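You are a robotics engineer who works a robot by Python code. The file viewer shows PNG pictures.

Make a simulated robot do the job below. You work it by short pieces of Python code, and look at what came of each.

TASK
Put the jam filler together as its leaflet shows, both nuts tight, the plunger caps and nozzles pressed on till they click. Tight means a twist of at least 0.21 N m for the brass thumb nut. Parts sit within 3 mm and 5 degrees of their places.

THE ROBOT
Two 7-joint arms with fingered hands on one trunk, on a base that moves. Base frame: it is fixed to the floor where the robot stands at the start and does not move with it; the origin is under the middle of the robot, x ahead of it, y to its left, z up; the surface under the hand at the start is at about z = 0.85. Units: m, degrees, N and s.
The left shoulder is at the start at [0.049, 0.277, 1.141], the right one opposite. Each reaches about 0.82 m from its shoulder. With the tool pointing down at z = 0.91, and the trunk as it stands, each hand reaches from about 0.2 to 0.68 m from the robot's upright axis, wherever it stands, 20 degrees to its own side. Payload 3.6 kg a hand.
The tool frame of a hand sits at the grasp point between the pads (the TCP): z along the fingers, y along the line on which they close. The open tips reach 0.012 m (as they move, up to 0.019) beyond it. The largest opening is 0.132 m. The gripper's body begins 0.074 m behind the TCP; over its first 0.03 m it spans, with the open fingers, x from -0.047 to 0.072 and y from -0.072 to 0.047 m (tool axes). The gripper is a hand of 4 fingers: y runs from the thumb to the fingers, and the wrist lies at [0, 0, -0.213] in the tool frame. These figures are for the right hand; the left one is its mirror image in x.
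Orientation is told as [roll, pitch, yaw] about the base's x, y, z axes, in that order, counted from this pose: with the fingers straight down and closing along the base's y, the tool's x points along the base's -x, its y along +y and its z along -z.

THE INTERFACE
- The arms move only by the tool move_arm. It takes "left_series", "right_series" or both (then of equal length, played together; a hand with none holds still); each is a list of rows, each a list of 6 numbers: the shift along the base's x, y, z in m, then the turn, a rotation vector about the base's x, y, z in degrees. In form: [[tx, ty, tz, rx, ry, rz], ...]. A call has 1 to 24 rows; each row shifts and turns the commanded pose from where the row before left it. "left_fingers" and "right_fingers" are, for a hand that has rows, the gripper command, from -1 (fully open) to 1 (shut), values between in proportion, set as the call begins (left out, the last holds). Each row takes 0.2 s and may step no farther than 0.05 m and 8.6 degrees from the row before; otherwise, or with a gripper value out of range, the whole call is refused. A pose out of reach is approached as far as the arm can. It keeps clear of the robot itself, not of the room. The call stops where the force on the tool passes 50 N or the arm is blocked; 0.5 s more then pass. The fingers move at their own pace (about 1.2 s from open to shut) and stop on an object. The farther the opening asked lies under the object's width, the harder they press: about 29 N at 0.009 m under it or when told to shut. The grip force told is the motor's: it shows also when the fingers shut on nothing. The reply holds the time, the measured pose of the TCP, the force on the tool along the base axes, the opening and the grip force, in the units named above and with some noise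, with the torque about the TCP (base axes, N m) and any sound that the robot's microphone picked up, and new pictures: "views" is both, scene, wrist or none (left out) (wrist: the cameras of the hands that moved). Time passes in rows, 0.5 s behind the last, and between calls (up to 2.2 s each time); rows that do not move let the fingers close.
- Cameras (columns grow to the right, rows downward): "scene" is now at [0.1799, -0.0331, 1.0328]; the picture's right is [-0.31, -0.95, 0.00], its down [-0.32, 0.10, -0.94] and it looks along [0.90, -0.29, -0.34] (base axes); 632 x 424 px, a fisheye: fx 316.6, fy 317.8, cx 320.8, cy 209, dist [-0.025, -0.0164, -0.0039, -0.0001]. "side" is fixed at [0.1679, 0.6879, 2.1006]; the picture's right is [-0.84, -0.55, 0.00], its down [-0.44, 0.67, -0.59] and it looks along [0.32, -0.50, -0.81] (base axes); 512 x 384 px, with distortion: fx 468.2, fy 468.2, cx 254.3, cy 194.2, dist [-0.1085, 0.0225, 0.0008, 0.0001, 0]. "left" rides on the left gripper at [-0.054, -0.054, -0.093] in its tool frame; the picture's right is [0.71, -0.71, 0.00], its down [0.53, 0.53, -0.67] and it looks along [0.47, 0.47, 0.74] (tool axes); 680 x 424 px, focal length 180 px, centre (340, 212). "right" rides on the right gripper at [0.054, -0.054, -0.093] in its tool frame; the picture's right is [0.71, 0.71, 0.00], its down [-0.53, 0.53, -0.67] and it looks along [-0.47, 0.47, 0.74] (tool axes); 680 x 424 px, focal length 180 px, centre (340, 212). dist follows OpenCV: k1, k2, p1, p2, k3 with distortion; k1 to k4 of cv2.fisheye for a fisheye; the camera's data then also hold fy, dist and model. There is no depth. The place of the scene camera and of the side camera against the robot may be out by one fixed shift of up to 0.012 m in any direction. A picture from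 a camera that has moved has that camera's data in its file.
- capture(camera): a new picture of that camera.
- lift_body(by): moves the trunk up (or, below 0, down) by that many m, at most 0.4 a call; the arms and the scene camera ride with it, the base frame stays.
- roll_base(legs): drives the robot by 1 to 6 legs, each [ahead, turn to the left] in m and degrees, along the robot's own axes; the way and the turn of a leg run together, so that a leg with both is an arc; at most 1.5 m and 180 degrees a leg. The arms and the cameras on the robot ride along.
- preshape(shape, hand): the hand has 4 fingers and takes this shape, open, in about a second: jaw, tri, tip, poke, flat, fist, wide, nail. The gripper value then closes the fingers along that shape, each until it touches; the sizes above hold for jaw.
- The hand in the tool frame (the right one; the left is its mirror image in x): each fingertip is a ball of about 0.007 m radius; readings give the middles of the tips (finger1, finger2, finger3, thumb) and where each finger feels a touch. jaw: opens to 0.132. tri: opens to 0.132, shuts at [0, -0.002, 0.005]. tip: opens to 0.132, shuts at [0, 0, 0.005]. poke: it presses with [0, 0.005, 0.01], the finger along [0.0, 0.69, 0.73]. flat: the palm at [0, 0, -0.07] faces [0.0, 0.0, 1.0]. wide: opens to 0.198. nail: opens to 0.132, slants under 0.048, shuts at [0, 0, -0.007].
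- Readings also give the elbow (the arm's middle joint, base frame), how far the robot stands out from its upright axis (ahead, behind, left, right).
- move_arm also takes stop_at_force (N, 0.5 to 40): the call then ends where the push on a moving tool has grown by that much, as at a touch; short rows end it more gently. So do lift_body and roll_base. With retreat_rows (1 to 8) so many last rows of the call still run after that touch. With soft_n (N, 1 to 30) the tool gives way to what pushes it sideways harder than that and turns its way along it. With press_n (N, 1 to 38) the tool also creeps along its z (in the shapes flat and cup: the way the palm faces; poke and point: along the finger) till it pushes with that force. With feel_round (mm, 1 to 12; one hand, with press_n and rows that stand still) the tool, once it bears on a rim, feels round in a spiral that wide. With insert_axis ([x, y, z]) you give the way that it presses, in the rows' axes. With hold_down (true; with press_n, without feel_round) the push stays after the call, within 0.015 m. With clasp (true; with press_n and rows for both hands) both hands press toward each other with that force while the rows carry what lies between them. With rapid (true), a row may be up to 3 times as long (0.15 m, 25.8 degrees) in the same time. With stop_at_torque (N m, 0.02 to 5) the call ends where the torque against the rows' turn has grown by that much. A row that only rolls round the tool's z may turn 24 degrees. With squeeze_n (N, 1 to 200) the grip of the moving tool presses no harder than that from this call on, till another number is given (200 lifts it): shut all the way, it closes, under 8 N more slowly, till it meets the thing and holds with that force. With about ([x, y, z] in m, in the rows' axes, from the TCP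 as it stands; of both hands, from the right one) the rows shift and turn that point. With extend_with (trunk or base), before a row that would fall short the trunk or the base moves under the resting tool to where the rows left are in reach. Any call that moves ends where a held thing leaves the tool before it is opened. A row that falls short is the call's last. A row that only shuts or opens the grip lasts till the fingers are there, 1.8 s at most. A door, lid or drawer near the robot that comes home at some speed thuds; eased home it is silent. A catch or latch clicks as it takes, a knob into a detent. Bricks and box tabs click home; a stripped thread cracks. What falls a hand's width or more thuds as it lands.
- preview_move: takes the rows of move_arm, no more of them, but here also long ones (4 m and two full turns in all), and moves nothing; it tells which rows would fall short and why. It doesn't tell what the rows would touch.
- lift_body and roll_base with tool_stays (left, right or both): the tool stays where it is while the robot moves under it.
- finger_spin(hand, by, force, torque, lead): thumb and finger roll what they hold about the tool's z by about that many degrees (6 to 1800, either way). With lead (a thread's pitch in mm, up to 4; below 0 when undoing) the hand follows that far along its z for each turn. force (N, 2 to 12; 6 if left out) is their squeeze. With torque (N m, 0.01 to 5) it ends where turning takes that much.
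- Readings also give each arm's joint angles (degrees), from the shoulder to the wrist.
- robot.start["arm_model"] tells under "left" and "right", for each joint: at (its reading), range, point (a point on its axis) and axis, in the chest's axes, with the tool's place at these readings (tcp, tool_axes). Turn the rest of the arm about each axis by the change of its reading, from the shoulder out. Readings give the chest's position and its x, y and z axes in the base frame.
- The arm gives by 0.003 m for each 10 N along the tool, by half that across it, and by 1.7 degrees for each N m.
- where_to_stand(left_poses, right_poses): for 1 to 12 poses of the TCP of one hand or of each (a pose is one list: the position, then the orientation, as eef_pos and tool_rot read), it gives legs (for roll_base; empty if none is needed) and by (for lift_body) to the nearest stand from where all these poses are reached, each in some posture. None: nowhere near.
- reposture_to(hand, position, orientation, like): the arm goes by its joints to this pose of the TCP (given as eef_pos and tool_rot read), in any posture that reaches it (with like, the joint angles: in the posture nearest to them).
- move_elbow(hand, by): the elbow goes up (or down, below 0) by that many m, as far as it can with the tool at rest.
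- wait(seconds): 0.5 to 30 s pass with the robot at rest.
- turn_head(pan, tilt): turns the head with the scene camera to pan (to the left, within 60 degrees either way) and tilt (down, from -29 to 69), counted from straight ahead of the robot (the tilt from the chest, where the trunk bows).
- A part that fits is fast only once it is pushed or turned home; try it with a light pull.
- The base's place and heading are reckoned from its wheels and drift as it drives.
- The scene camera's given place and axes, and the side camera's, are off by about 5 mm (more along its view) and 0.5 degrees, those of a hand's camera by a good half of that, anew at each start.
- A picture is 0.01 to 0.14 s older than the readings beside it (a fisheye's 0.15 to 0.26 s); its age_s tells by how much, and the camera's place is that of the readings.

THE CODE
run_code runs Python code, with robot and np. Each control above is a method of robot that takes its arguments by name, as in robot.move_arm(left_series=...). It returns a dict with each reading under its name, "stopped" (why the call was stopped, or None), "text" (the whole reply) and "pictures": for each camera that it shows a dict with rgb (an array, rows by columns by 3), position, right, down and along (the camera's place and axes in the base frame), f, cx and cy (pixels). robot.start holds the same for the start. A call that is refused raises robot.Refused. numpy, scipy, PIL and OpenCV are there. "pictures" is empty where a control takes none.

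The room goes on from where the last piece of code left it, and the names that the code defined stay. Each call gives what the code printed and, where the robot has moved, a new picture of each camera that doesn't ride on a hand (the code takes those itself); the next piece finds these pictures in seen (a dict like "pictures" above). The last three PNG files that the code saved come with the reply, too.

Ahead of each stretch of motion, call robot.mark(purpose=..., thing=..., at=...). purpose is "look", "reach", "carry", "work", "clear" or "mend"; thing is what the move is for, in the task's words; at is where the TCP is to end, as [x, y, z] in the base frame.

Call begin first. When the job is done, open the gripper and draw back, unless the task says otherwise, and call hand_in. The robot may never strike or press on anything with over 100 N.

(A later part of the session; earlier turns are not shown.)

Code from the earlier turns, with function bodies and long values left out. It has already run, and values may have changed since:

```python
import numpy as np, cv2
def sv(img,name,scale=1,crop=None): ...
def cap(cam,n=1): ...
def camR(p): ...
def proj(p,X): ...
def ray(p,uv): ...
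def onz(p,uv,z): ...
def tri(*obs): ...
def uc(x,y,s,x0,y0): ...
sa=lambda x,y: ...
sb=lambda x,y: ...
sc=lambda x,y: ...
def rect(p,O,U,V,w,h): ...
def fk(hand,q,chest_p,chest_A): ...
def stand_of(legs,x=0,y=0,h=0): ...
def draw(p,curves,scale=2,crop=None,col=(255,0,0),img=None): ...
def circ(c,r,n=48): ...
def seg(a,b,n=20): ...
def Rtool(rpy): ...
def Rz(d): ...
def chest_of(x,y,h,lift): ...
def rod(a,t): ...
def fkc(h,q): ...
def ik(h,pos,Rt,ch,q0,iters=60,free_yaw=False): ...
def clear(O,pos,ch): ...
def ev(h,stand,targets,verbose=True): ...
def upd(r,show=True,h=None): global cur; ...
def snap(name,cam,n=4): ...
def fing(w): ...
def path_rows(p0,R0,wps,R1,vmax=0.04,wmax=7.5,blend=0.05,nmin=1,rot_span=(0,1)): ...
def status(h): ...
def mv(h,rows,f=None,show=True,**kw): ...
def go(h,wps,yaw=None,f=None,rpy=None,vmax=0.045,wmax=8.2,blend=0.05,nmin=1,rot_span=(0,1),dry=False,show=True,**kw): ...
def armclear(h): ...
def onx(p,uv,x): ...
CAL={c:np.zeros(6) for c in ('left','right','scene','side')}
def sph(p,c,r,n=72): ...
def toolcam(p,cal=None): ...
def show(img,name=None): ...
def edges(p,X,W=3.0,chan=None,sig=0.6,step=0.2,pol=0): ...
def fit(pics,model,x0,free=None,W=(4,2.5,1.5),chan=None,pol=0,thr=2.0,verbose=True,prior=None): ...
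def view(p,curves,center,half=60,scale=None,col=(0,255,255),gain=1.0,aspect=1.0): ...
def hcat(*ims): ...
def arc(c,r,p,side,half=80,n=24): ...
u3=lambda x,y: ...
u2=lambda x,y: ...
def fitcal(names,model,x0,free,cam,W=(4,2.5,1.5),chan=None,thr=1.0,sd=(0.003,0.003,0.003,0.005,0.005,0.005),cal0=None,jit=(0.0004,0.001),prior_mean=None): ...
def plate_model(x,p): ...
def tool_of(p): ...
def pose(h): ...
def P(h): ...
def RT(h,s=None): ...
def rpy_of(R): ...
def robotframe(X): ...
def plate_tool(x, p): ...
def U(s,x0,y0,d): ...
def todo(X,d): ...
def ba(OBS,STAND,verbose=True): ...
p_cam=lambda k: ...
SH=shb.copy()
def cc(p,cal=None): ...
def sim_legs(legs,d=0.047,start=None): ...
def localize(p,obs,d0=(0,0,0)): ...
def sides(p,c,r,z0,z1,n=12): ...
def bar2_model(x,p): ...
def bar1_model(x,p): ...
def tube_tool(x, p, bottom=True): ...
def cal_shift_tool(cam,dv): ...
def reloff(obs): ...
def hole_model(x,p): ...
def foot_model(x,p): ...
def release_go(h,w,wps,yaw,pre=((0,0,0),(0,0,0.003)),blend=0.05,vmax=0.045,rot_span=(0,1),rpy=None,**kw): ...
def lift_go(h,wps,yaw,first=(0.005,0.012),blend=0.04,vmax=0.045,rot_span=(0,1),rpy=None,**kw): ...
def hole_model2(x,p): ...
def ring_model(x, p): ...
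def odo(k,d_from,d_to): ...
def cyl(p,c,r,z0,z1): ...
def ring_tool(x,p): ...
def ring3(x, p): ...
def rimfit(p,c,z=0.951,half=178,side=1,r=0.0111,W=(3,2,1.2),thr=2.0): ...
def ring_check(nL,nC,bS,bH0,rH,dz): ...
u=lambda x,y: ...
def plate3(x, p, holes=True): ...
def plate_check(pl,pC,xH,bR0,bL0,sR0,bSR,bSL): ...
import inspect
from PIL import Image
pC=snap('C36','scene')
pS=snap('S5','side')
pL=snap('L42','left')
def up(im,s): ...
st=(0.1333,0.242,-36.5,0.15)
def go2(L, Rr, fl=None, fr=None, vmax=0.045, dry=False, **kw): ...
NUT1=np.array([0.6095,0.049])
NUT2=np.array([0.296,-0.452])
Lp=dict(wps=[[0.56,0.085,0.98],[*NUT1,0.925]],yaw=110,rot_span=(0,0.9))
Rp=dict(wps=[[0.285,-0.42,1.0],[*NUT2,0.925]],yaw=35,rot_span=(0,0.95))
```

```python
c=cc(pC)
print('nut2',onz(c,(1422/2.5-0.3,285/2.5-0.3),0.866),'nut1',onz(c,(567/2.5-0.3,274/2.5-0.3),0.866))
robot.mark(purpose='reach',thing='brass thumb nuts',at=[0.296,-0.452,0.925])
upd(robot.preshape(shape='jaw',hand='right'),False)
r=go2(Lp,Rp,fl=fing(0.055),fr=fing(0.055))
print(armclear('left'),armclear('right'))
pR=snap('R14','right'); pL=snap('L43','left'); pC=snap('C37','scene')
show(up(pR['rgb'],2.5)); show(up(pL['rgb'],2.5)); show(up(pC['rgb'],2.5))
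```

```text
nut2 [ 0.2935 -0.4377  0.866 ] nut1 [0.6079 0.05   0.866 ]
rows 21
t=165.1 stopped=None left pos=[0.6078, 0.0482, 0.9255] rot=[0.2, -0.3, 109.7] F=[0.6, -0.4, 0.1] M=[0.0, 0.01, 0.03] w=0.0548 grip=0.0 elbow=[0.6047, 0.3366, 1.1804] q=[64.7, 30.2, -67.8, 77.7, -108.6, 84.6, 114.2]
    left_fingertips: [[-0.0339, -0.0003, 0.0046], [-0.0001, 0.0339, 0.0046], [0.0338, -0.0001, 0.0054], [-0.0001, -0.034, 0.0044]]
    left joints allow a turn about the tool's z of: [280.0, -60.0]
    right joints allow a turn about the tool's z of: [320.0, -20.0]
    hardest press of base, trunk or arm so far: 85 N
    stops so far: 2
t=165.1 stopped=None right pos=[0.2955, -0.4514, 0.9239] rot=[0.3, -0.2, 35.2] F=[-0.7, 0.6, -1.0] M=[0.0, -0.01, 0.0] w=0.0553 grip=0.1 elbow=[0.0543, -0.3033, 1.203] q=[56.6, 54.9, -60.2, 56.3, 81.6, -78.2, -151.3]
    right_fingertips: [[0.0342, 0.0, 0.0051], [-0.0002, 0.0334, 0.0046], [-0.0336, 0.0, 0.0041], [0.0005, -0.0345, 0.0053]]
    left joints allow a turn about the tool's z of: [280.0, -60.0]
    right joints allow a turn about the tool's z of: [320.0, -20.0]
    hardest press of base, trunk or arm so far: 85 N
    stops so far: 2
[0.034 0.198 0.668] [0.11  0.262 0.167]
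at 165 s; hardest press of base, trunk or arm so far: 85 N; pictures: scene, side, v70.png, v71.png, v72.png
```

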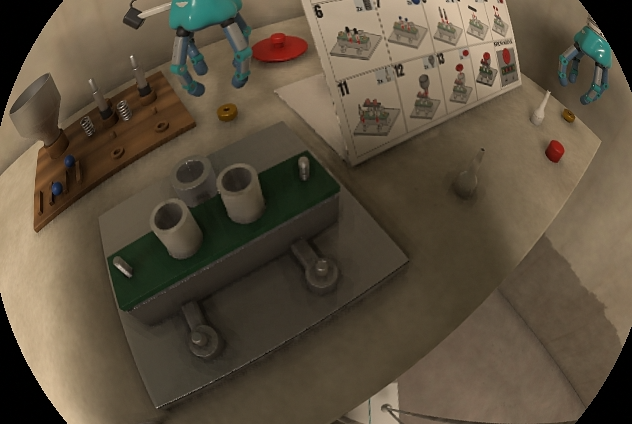

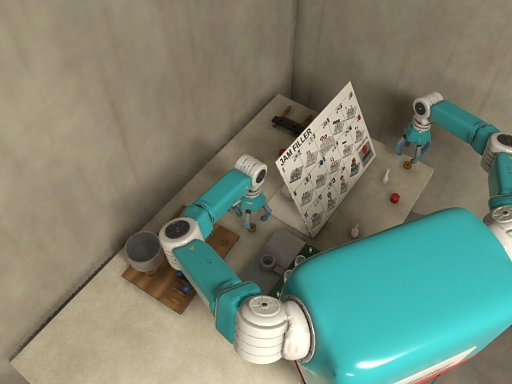

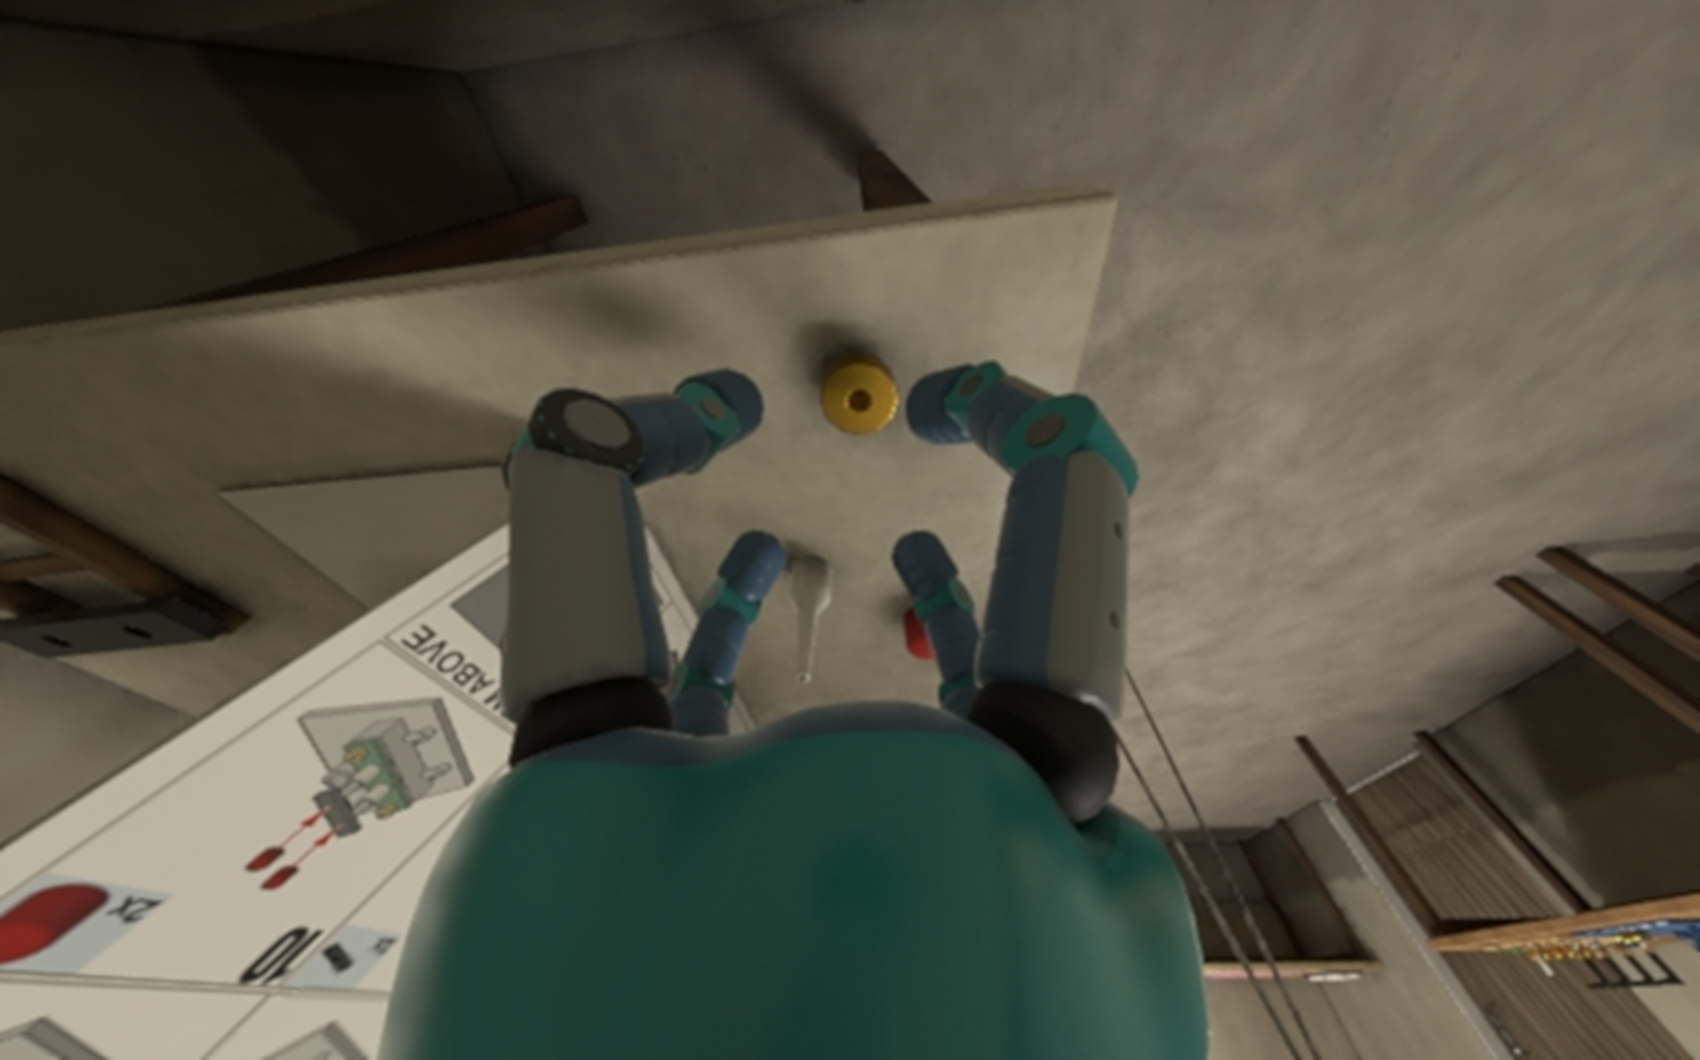

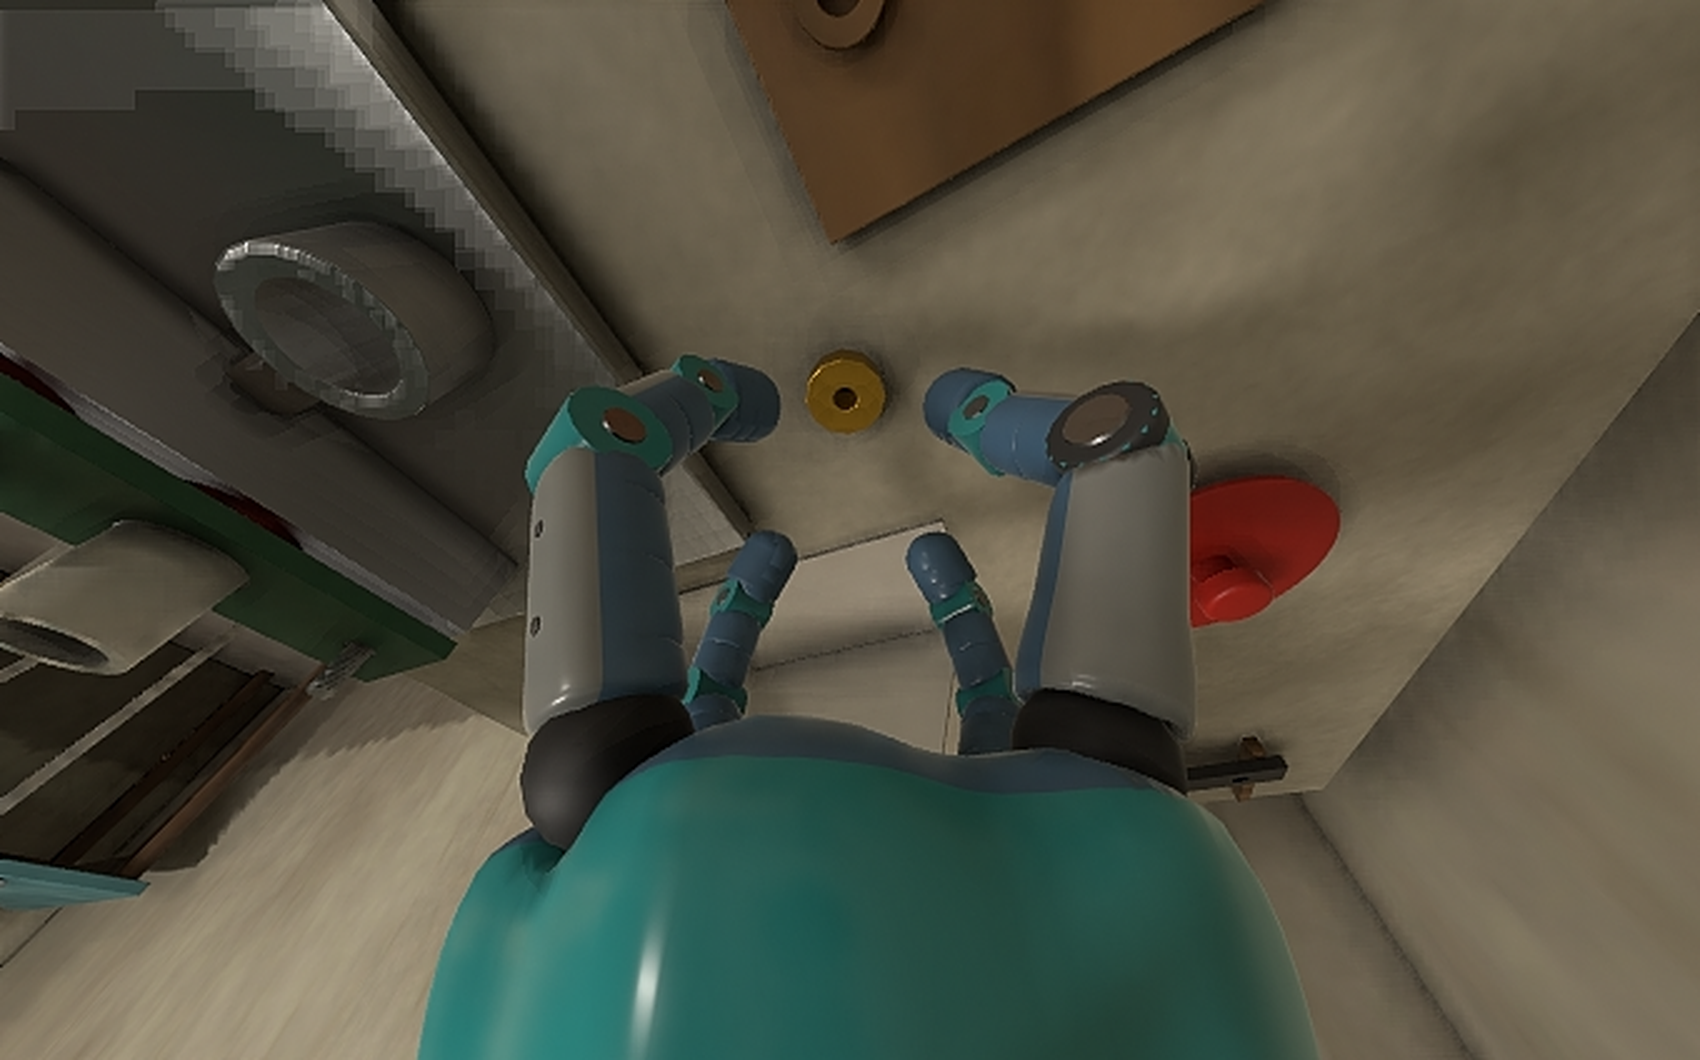

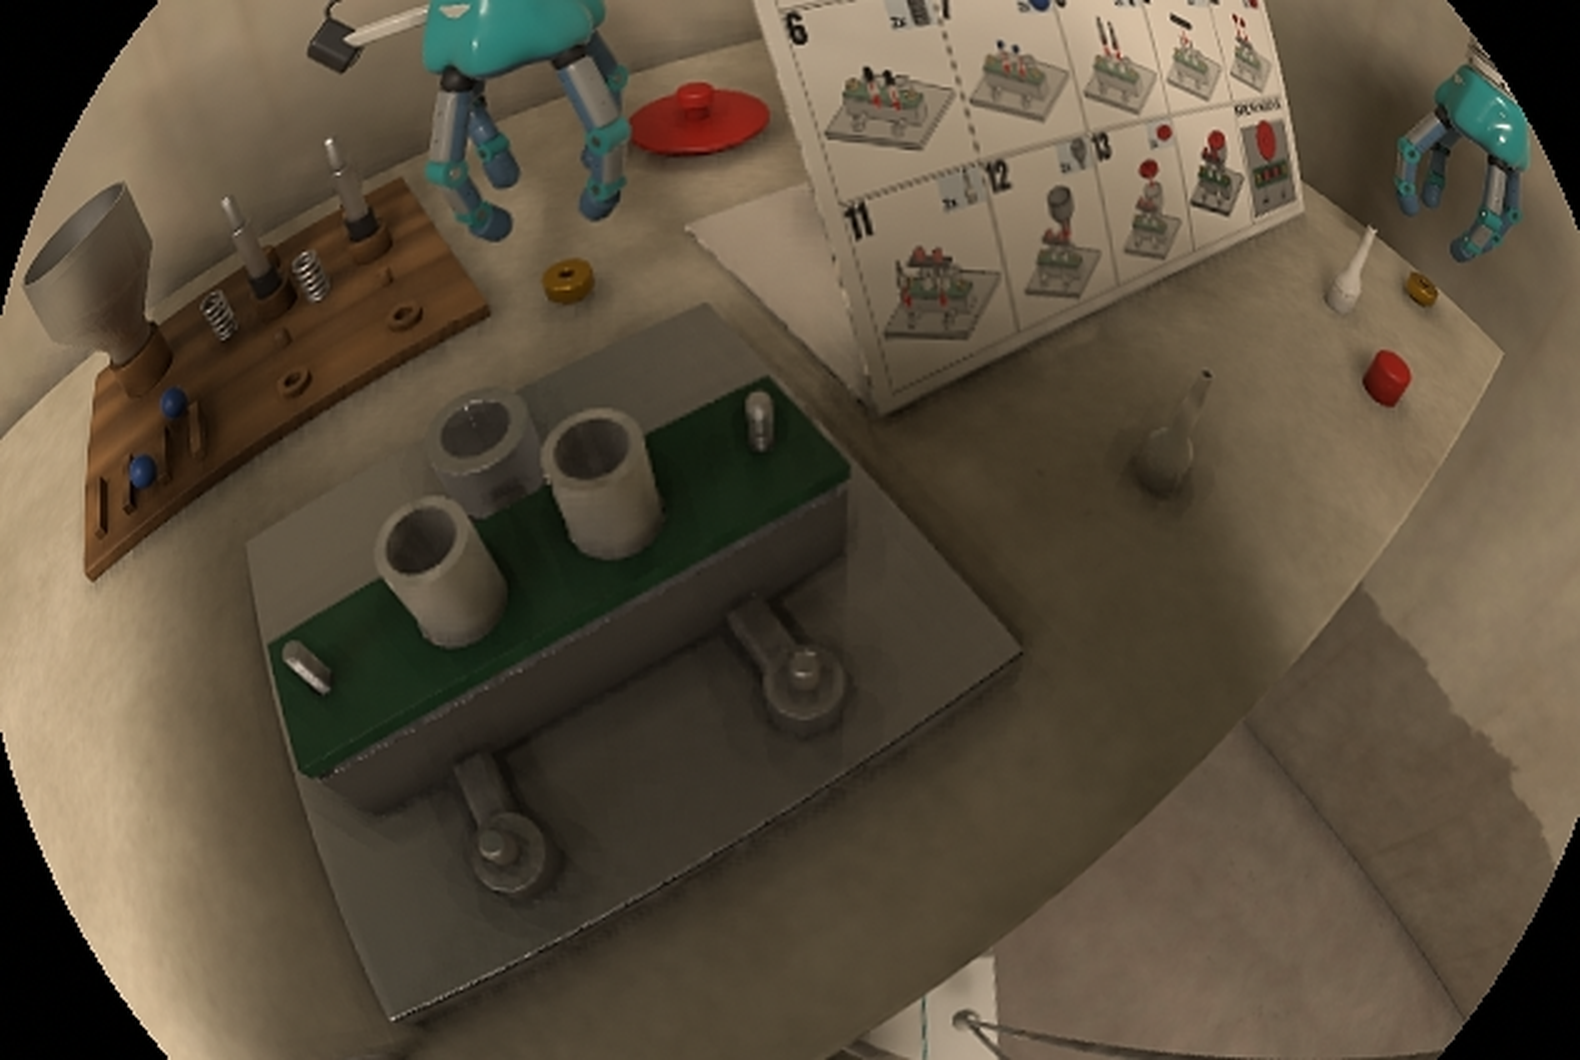

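```python
cL=cc(pL); cR=cc(pR); cC=cc(pC)
print(CAL.keys() if hasattr(CAL,'keys') else CAL, SH)
a=view(cL,[],[0.6095,0.049,0.862],half=24,scale=12); b=view(cC,[],[0.608,0.05,0.862],half=16,scale=18,gain=1.5); d=view(cR,[],[0.291,-0.45,0.862],half=24,scale=12)
show(hcat(a,b,d))
```

```text
dict_keys(['left', 'right', 'scene', 'side']) [ 0.0007  0.0008 -0.0059]
view origin 316 133 scale 12
view origin 210 95 scale 18
view origin 317 135 scale 12
at 165 s; hardest press of base, trunk or arm so far: 85 N; pictures: v73.png
```

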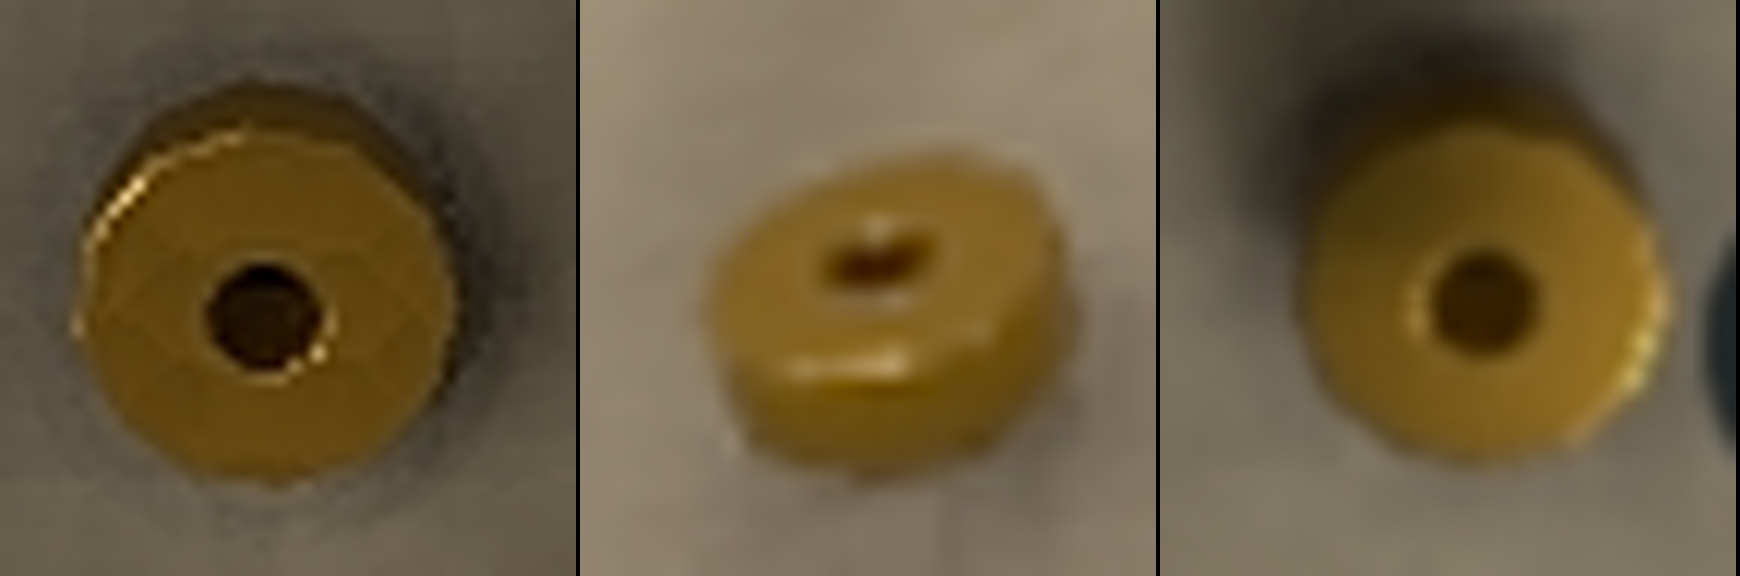

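```python
uL=uc(265,316,12,316,133); uC=uc(300,258,18,210,95); uR=uc(324,303,12,317,135)
print('tri',tri((cL,uL),(cC,uC)))
for z in (0.860,0.863,0.866):
    a=onz(cL,uL,z); wl=np.linalg.norm(onz(cL,uc(78,316,12,316,133),z)-onz(cL,uc(457,316,12,316,133),z))
    b=onz(cR,uR,z); wr=np.linalg.norm(onz(cR,uc(143,303,12,317,135),z)-onz(cR,uc(510,303,12,317,135),z))
    s=onz(cC,uC,z); ws=np.linalg.norm(onz(cC,uc(125,305,18,210,95),z)-onz(cC,uc(478,215,18,210,95),z))
    print(z,a,round(wl,4),b,round(wr,4),s,round(ws,4))
def nut_model(x,p):
    c=x[:2]; 
    return [circ([c[0],c[1],x[2]],x[3]), circ([c[0],c[1],x[2]],0.0045), arc([c[0],c[1],x[4]],x[3],p,1,half=70)]
x=[0.609,0.049,0.864,0.0148,0.854]
xL=list(onz(cL,uL,0.864)[:2])+x[2:]; xC=list(onz(cC,uC,0.864)[:2])+x[2:]; xR=list(onz(cR,uR,0.864)[:2])+x[2:]
show(hcat(view(cL,nut_model(xL,cL),xL[:3],half=24,scale=12),view(cC,nut_model(xC,cC),xC[:3],half=16,scale=18,gain=1.5),view(cR,nut_model(xR,cR),xR[:3],half=24,scale=12)))
print(P('left'),P('right'))
```

```text
tri (array([0.6078, 0.0506, 0.8667]), [0.0005, 0.0005])
0.86 [0.6063 0.0482 0.86  ] 0.0296 [ 0.289  -0.4486  0.86  ] 0.0292 [0.6176 0.0474 0.86  ] 0.0284
0.863 [0.607  0.0495 0.863 ] 0.029 [ 0.2888 -0.45    0.863 ] 0.0287 [0.6133 0.0486 0.863 ] 0.0281
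0.866 [0.6077 0.0508 0.866 ] 0.0285 [ 0.2887 -0.4515  0.866 ] 0.0281 [0.6091 0.0498 0.866 ] 0.0278
view origin 313 134 scale 12
view origin 210 92 scale 18
view origin 319 135 scale 12
[0.6097 0.0482 0.9243] [ 0.296  -0.4526  0.9255]
at 165 s; hardest press of base, trunk or arm so far: 85 N; pictures: v74.png
```

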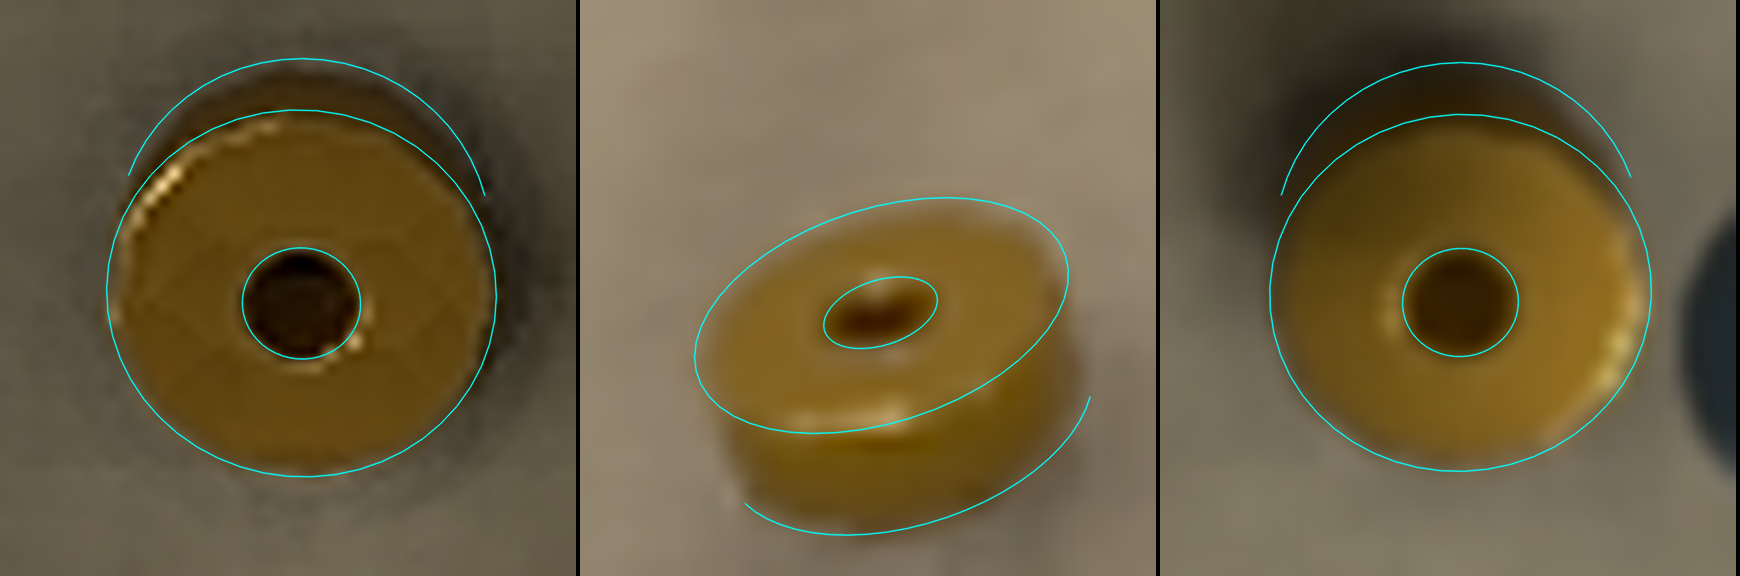

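```python
N2=np.array([0.2888,-0.4508]); N1=np.array([0.6076,0.0502])
robot.mark(purpose='reach',thing='brass thumb nut',at=[*N2,0.865])
go('right',[[*N2,0.90],[*N2,0.876]],yaw=35,blend=0.015,vmax=0.03,show=False)
p=P('right'); 
mv('right',[[N2[0]-p[0],N2[1]-p[1],(0.865-p[2])/2],[0,0,(0.865-p[2])/2]],stop_at_force=4)
pR=snap('R15','right'); cR=cc(pR)
show(hcat(view(cR,nut_model([*N2,0.864,0.014,0.854],cR),[*N2,0.864],half=70,scale=6),view(cc(snap('C38','scene')),[],[*N2,0.87],half=35,scale=12,gain=1.4)))
```

```text
t=167.0 stopped=None right pos=[0.2891, -0.45, 0.8665] rot=[-0.1, 0.0, 34.9] F=[-0.5, 0.6, -0.3] M=[0.03, 0.0, 0.04] w=0.0553 grip=0.1 elbow=[0.0607, -0.2953, 1.1729] q=[52.6, 50.3, -60.6, 50.2, 79.5, -72.2, -153.7]
    right_fingertips: [[0.0342, 0.0, 0.0051], [-0.0002, 0.0334, 0.0046], [-0.0336, 0.0, 0.0041], [0.0005, -0.0345, 0.0053]]
    right joints allow a turn about the tool's z of: [330.0, -10.0]
    hardest press of base, trunk or arm so far: 85 N
    stops so far: 2
view origin 263 129 scale 6
view origin 537 76 scale 12
at 167 s; hardest press of base, trunk or arm so far: 85 N; pictures: scene, side, v75.png
```

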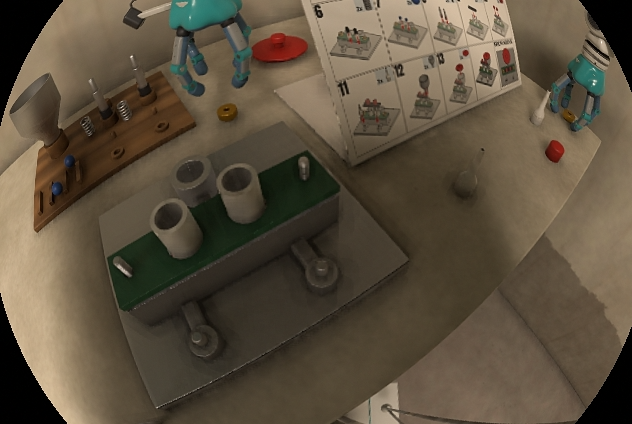

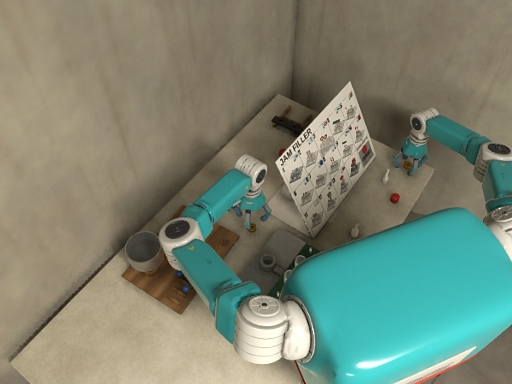

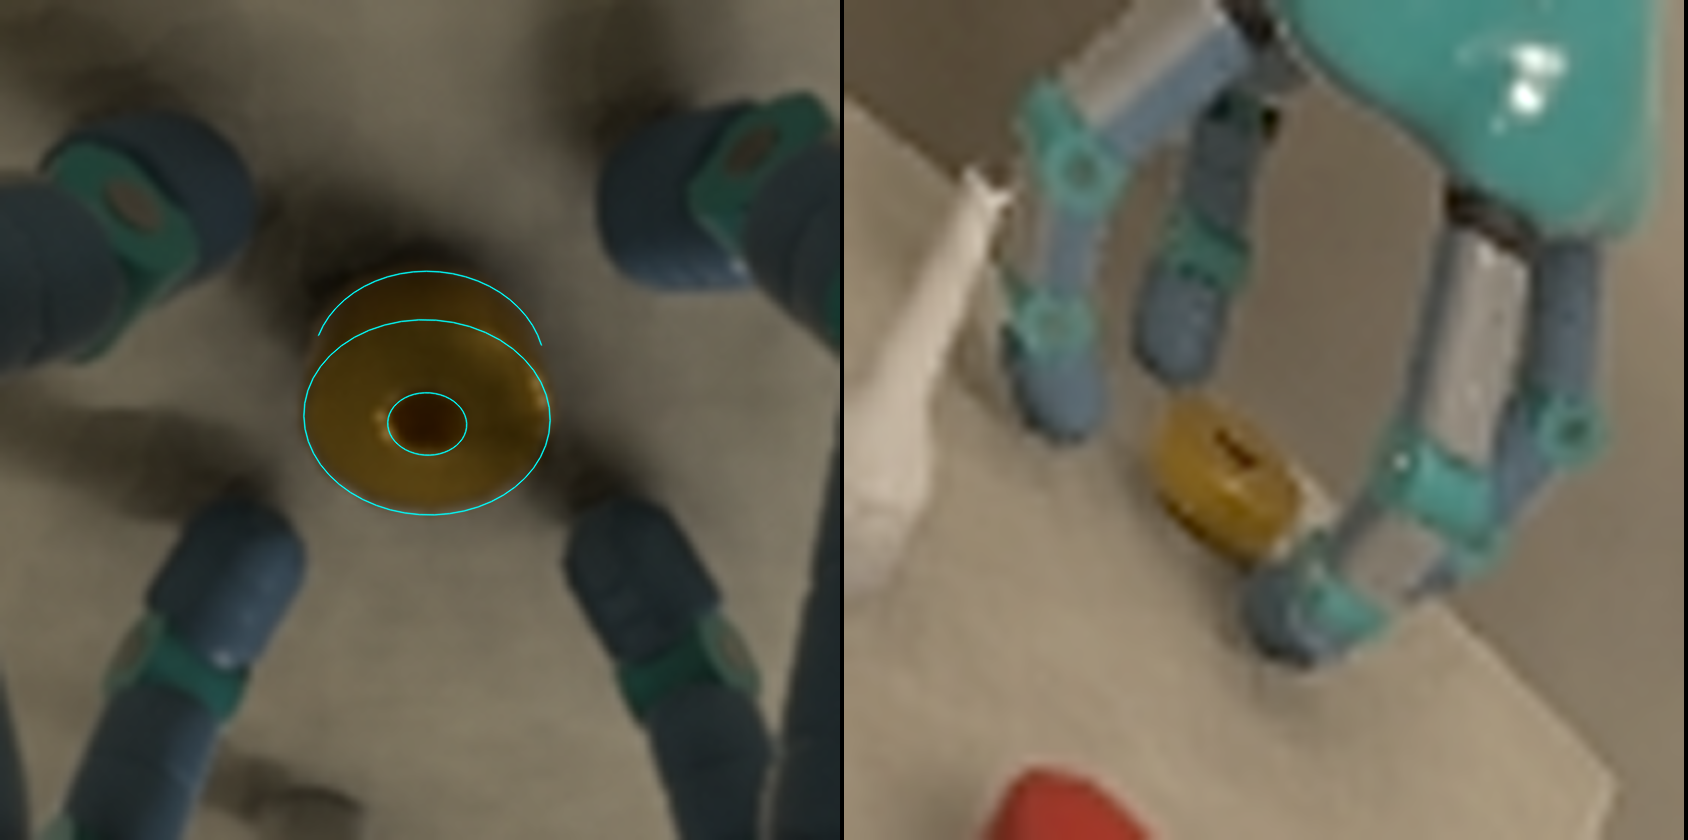

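```python
print(P('right'))
mv('right',[[0,0,0]]*4,f=1,squeeze_n=14)
pR=snap('R16','right'); cR=cc(pR)
print(P('right'))
show(hcat(view(cR,nut_model([*P('right')[:2],0.864,0.014,0.854],cR),[*N2,0.864],half=70,scale=6),view(cc(snap('C39','scene')),[],[*N2,0.87],half=35,scale=12,gain=1.4)))
SR=np.array([0.4024,0.060]); SL=np.array([0.411,0.2237])
rows=path_rows(P('right'),RT('right'),[[*N2,0.95],[0.30,-0.30,1.0],[0.36,-0.02,1.0],[*SR,0.985],[*SR,0.975]],Rtool([0,0,160]),0.045,8.2,0.05,1,(0.15,0.95))
print(len(rows),robot.preview_move(right_series=rows[:24])['text'])
```

```text
[ 0.2883 -0.4509  0.8656]
t=169.1 stopped=None right pos=[0.2886, -0.4508, 0.8652] rot=[0.0, 0.0, 34.8] F=[0.6, 0.2, -0.4] M=[-0.04, 0.02, 0.02] w=0.0221 grip=14.0 elbow=[0.0608, -0.2892, 1.173] q=[52.6, 50.3, -60.6, 50.0, 79.5, -72.2, -153.8]
    right_mean force: [0.28, -0.09, 0.21]
    right_fingertips: [[0.0186, 0.0003, 0.004], [0.0004, 0.0204, 0.0051], [-0.0164, -0.0001, 0.0037], [0.0001, -0.0152, 0.0054]]
    right_touch: [[0.0138, -0.0003, 0.0041], [0.0006, 0.0151, 0.0047], [-0.0132, -0.0004, 0.0046], [0.0005, -0.0115, 0.0044]]
    right joints allow a turn about the tool's z of: [330.0, -10.0]
    hardest press of base, trunk or arm so far: 85 N
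    stops so far: 2
[ 0.2869 -0.45    0.8648]
view origin 261 129 scale 6
view origin 537 76 scale 12
22 right hand would fall short: row 18, 19, 20 (row 18: joint 7 at its end (1 is at the shoulder); short by 0.006 m and 2.0 degrees; another posture of the arm reaches the last pose; with extend_with the robot looks for a place from which the rows are in reach)
right fingertips at the last pose, as now bent (base frame): [[0.42, 0.053, 0.973], [0.397, 0.041, 0.971], [0.388, 0.065, 0.973], [0.409, 0.074, 0.972]]
at 169 s; hardest press of base, trunk or arm so far: 85 N; pictures: scene, side, v76.png
```

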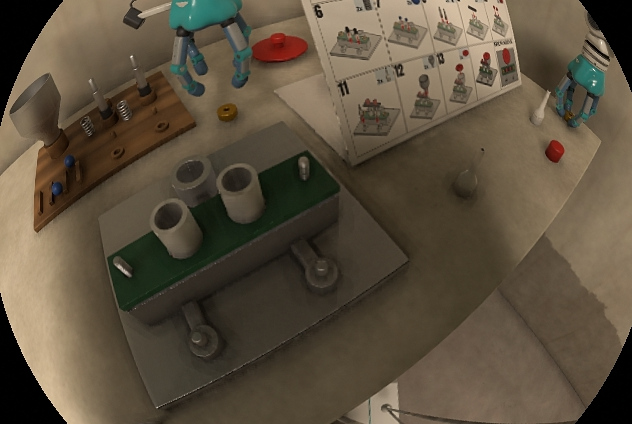

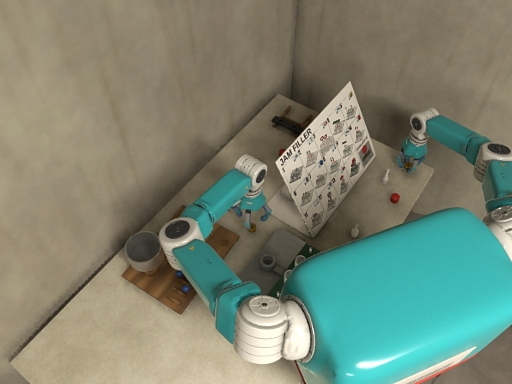

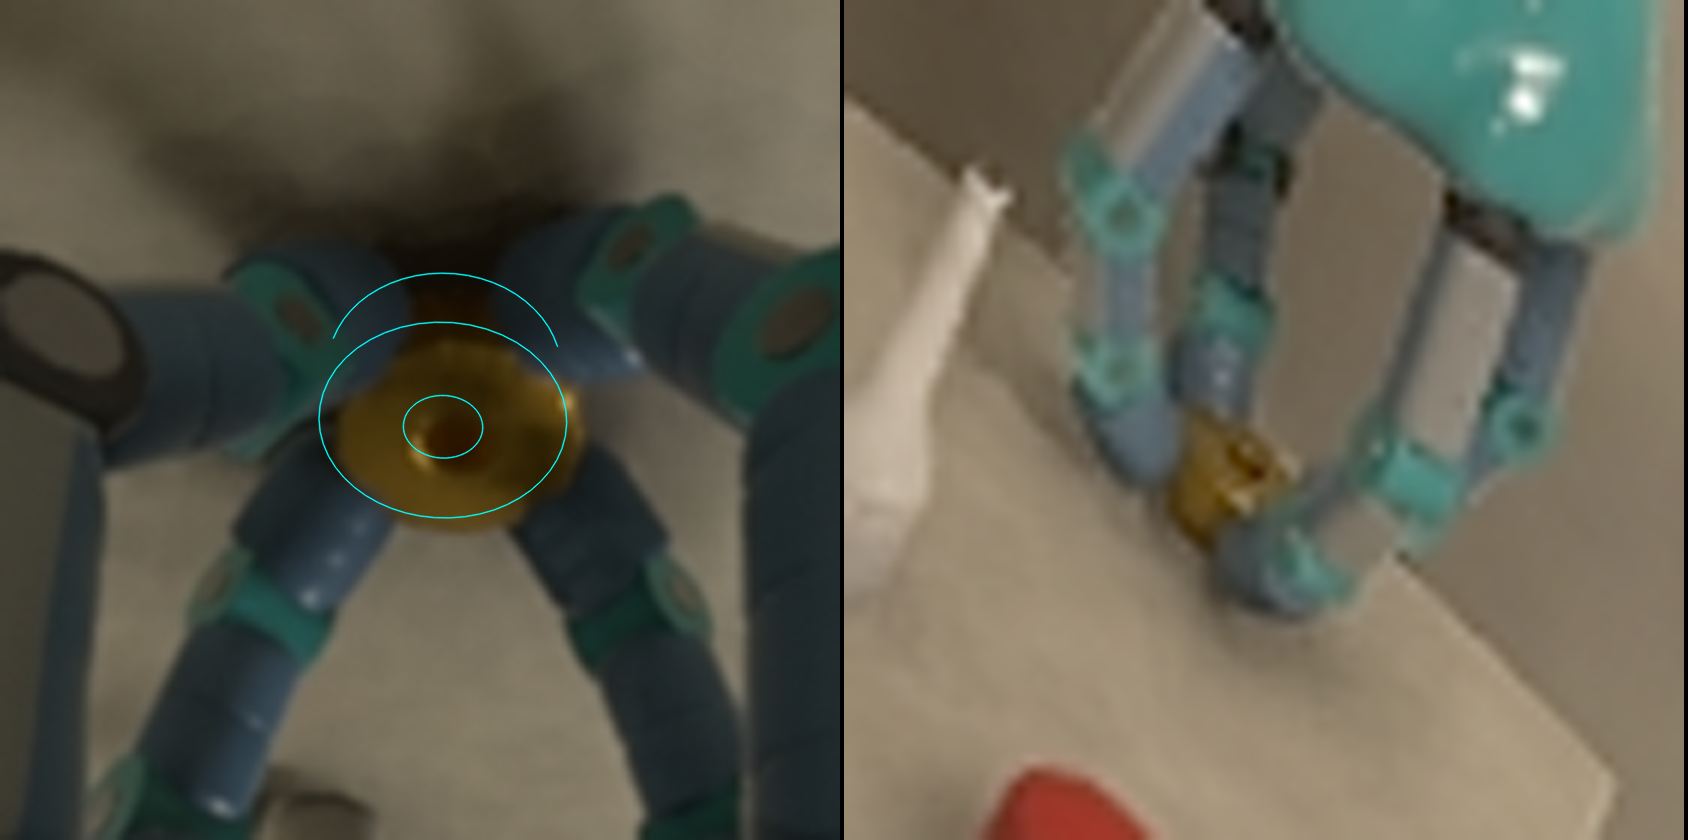

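```python
pC0=snap('C40','scene')
wps=[[*N2,0.95],[0.30,-0.30,1.0],[0.36,-0.02,1.0],[*SR,0.99],[*SR,0.978]]
rows=[[0,0,0.006,0,0,0]]+path_rows(P('right')+[0,0,0.006],RT('right'),wps,Rtool([0,0,150]),0.045,8.2,0.05,1,(0.2,1.0))
t=robot.preview_move(right_series=rows[:24])['text']; print(len(rows),t)
if 'every row' in t and len(rows)<=24:
    robot.mark(purpose='carry',thing='brass thumb nut to the right stud',at=[*SR,0.978])
    mv('right',rows)
    print(armclear('right'))
    pR=snap('R17','right'); pC=snap('C41','scene')
    show(up(pR['rgb'],2.5)); show(up(pC['rgb'],2.5))
```

```text
21 right hand would fall short: row 21 (row 21: joint 7 at its end (1 is at the shoulder); short by 0.009 m and 2.0 degrees; another posture of the arm reaches the last pose; with extend_with the robot looks for a place from which the rows are in reach)
right fingertips at the last pose, as now bent (base frame): [[0.419, 0.051, 0.975], [0.394, 0.042, 0.974], [0.389, 0.068, 0.975], [0.411, 0.073, 0.974]]
at 169 s; hardest press of base, trunk or arm so far: 85 N; pictures: scene, side
```

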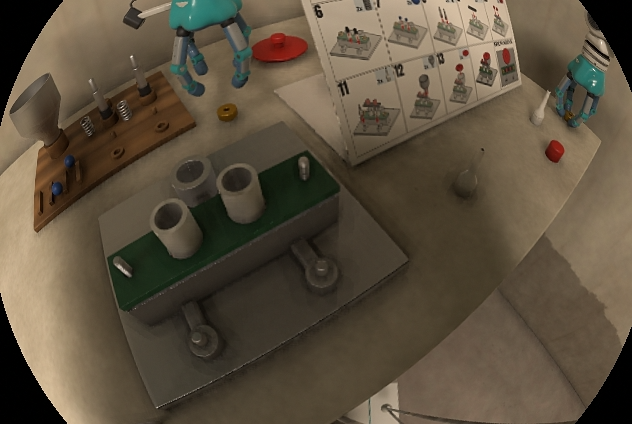

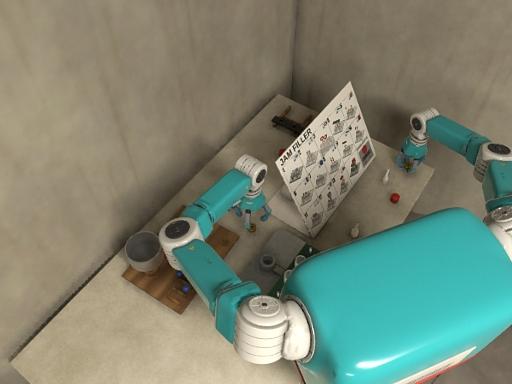

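```python
rows=[[0,0,0.006,0,0,0]]+path_rows(P('right')+[0,0,0.006],RT('right'),wps,Rtool([0,0,135]),0.045,8.2,0.05,1,(0.2,1.0))
t=robot.preview_move(right_series=rows[:24])['text']; print(len(rows),t)
if 'every row' in t and len(rows)<=24:
    robot.mark(purpose='carry',thing='brass thumb nut to the right stud',at=[*SR,0.978])
    mv('right',rows)
    print(armclear('right'))
    pR=snap('R17','right'); pC=snap('C41','scene')
    show(up(pR['rgb'],2.5)); show(up(pC['rgb'],2.5))
```

```text
19 every row is in reach
right fingertips at the last pose, as now bent (base frame): [[0.417, 0.047, 0.975], [0.39, 0.045, 0.974], [0.392, 0.071, 0.975], [0.414, 0.07, 0.974]]
t=173.5 stopped=None right pos=[0.4039, 0.06, 0.9792] rot=[-0.3, -0.3, 134.7] F=[0.5, 0.1, -0.7] M=[0.04, 0.0, -0.03] w=0.022 grip=14.1 elbow=[0.2442, -0.184, 1.2025] q=[74.3, 16.9, -75.7, 102.6, 74.4, -89.9, -162.8]
    right_fingertips: [[0.0172, 0.0002, 0.0042], [0.0003, 0.0187, 0.0053], [-0.0164, -0.0001, 0.0037], [0.0001, -0.0152, 0.0054]]
    right_touch: [[0.0138, -0.0005, 0.0039], [0.0002, 0.0161, 0.0048], [-0.0133, -0.0004, 0.004], [-0.0002, -0.0106, 0.0049]]
    right joints allow a turn about the tool's z of: [340.0, -10.0]
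    hardest press of base, trunk or arm so far: 85 N
    stops so far: 2
[0.096 0.091 0.439]
at 174 s; hardest press of base, trunk or arm so far: 85 N; pictures: scene, side, v77.png, v78.png
```

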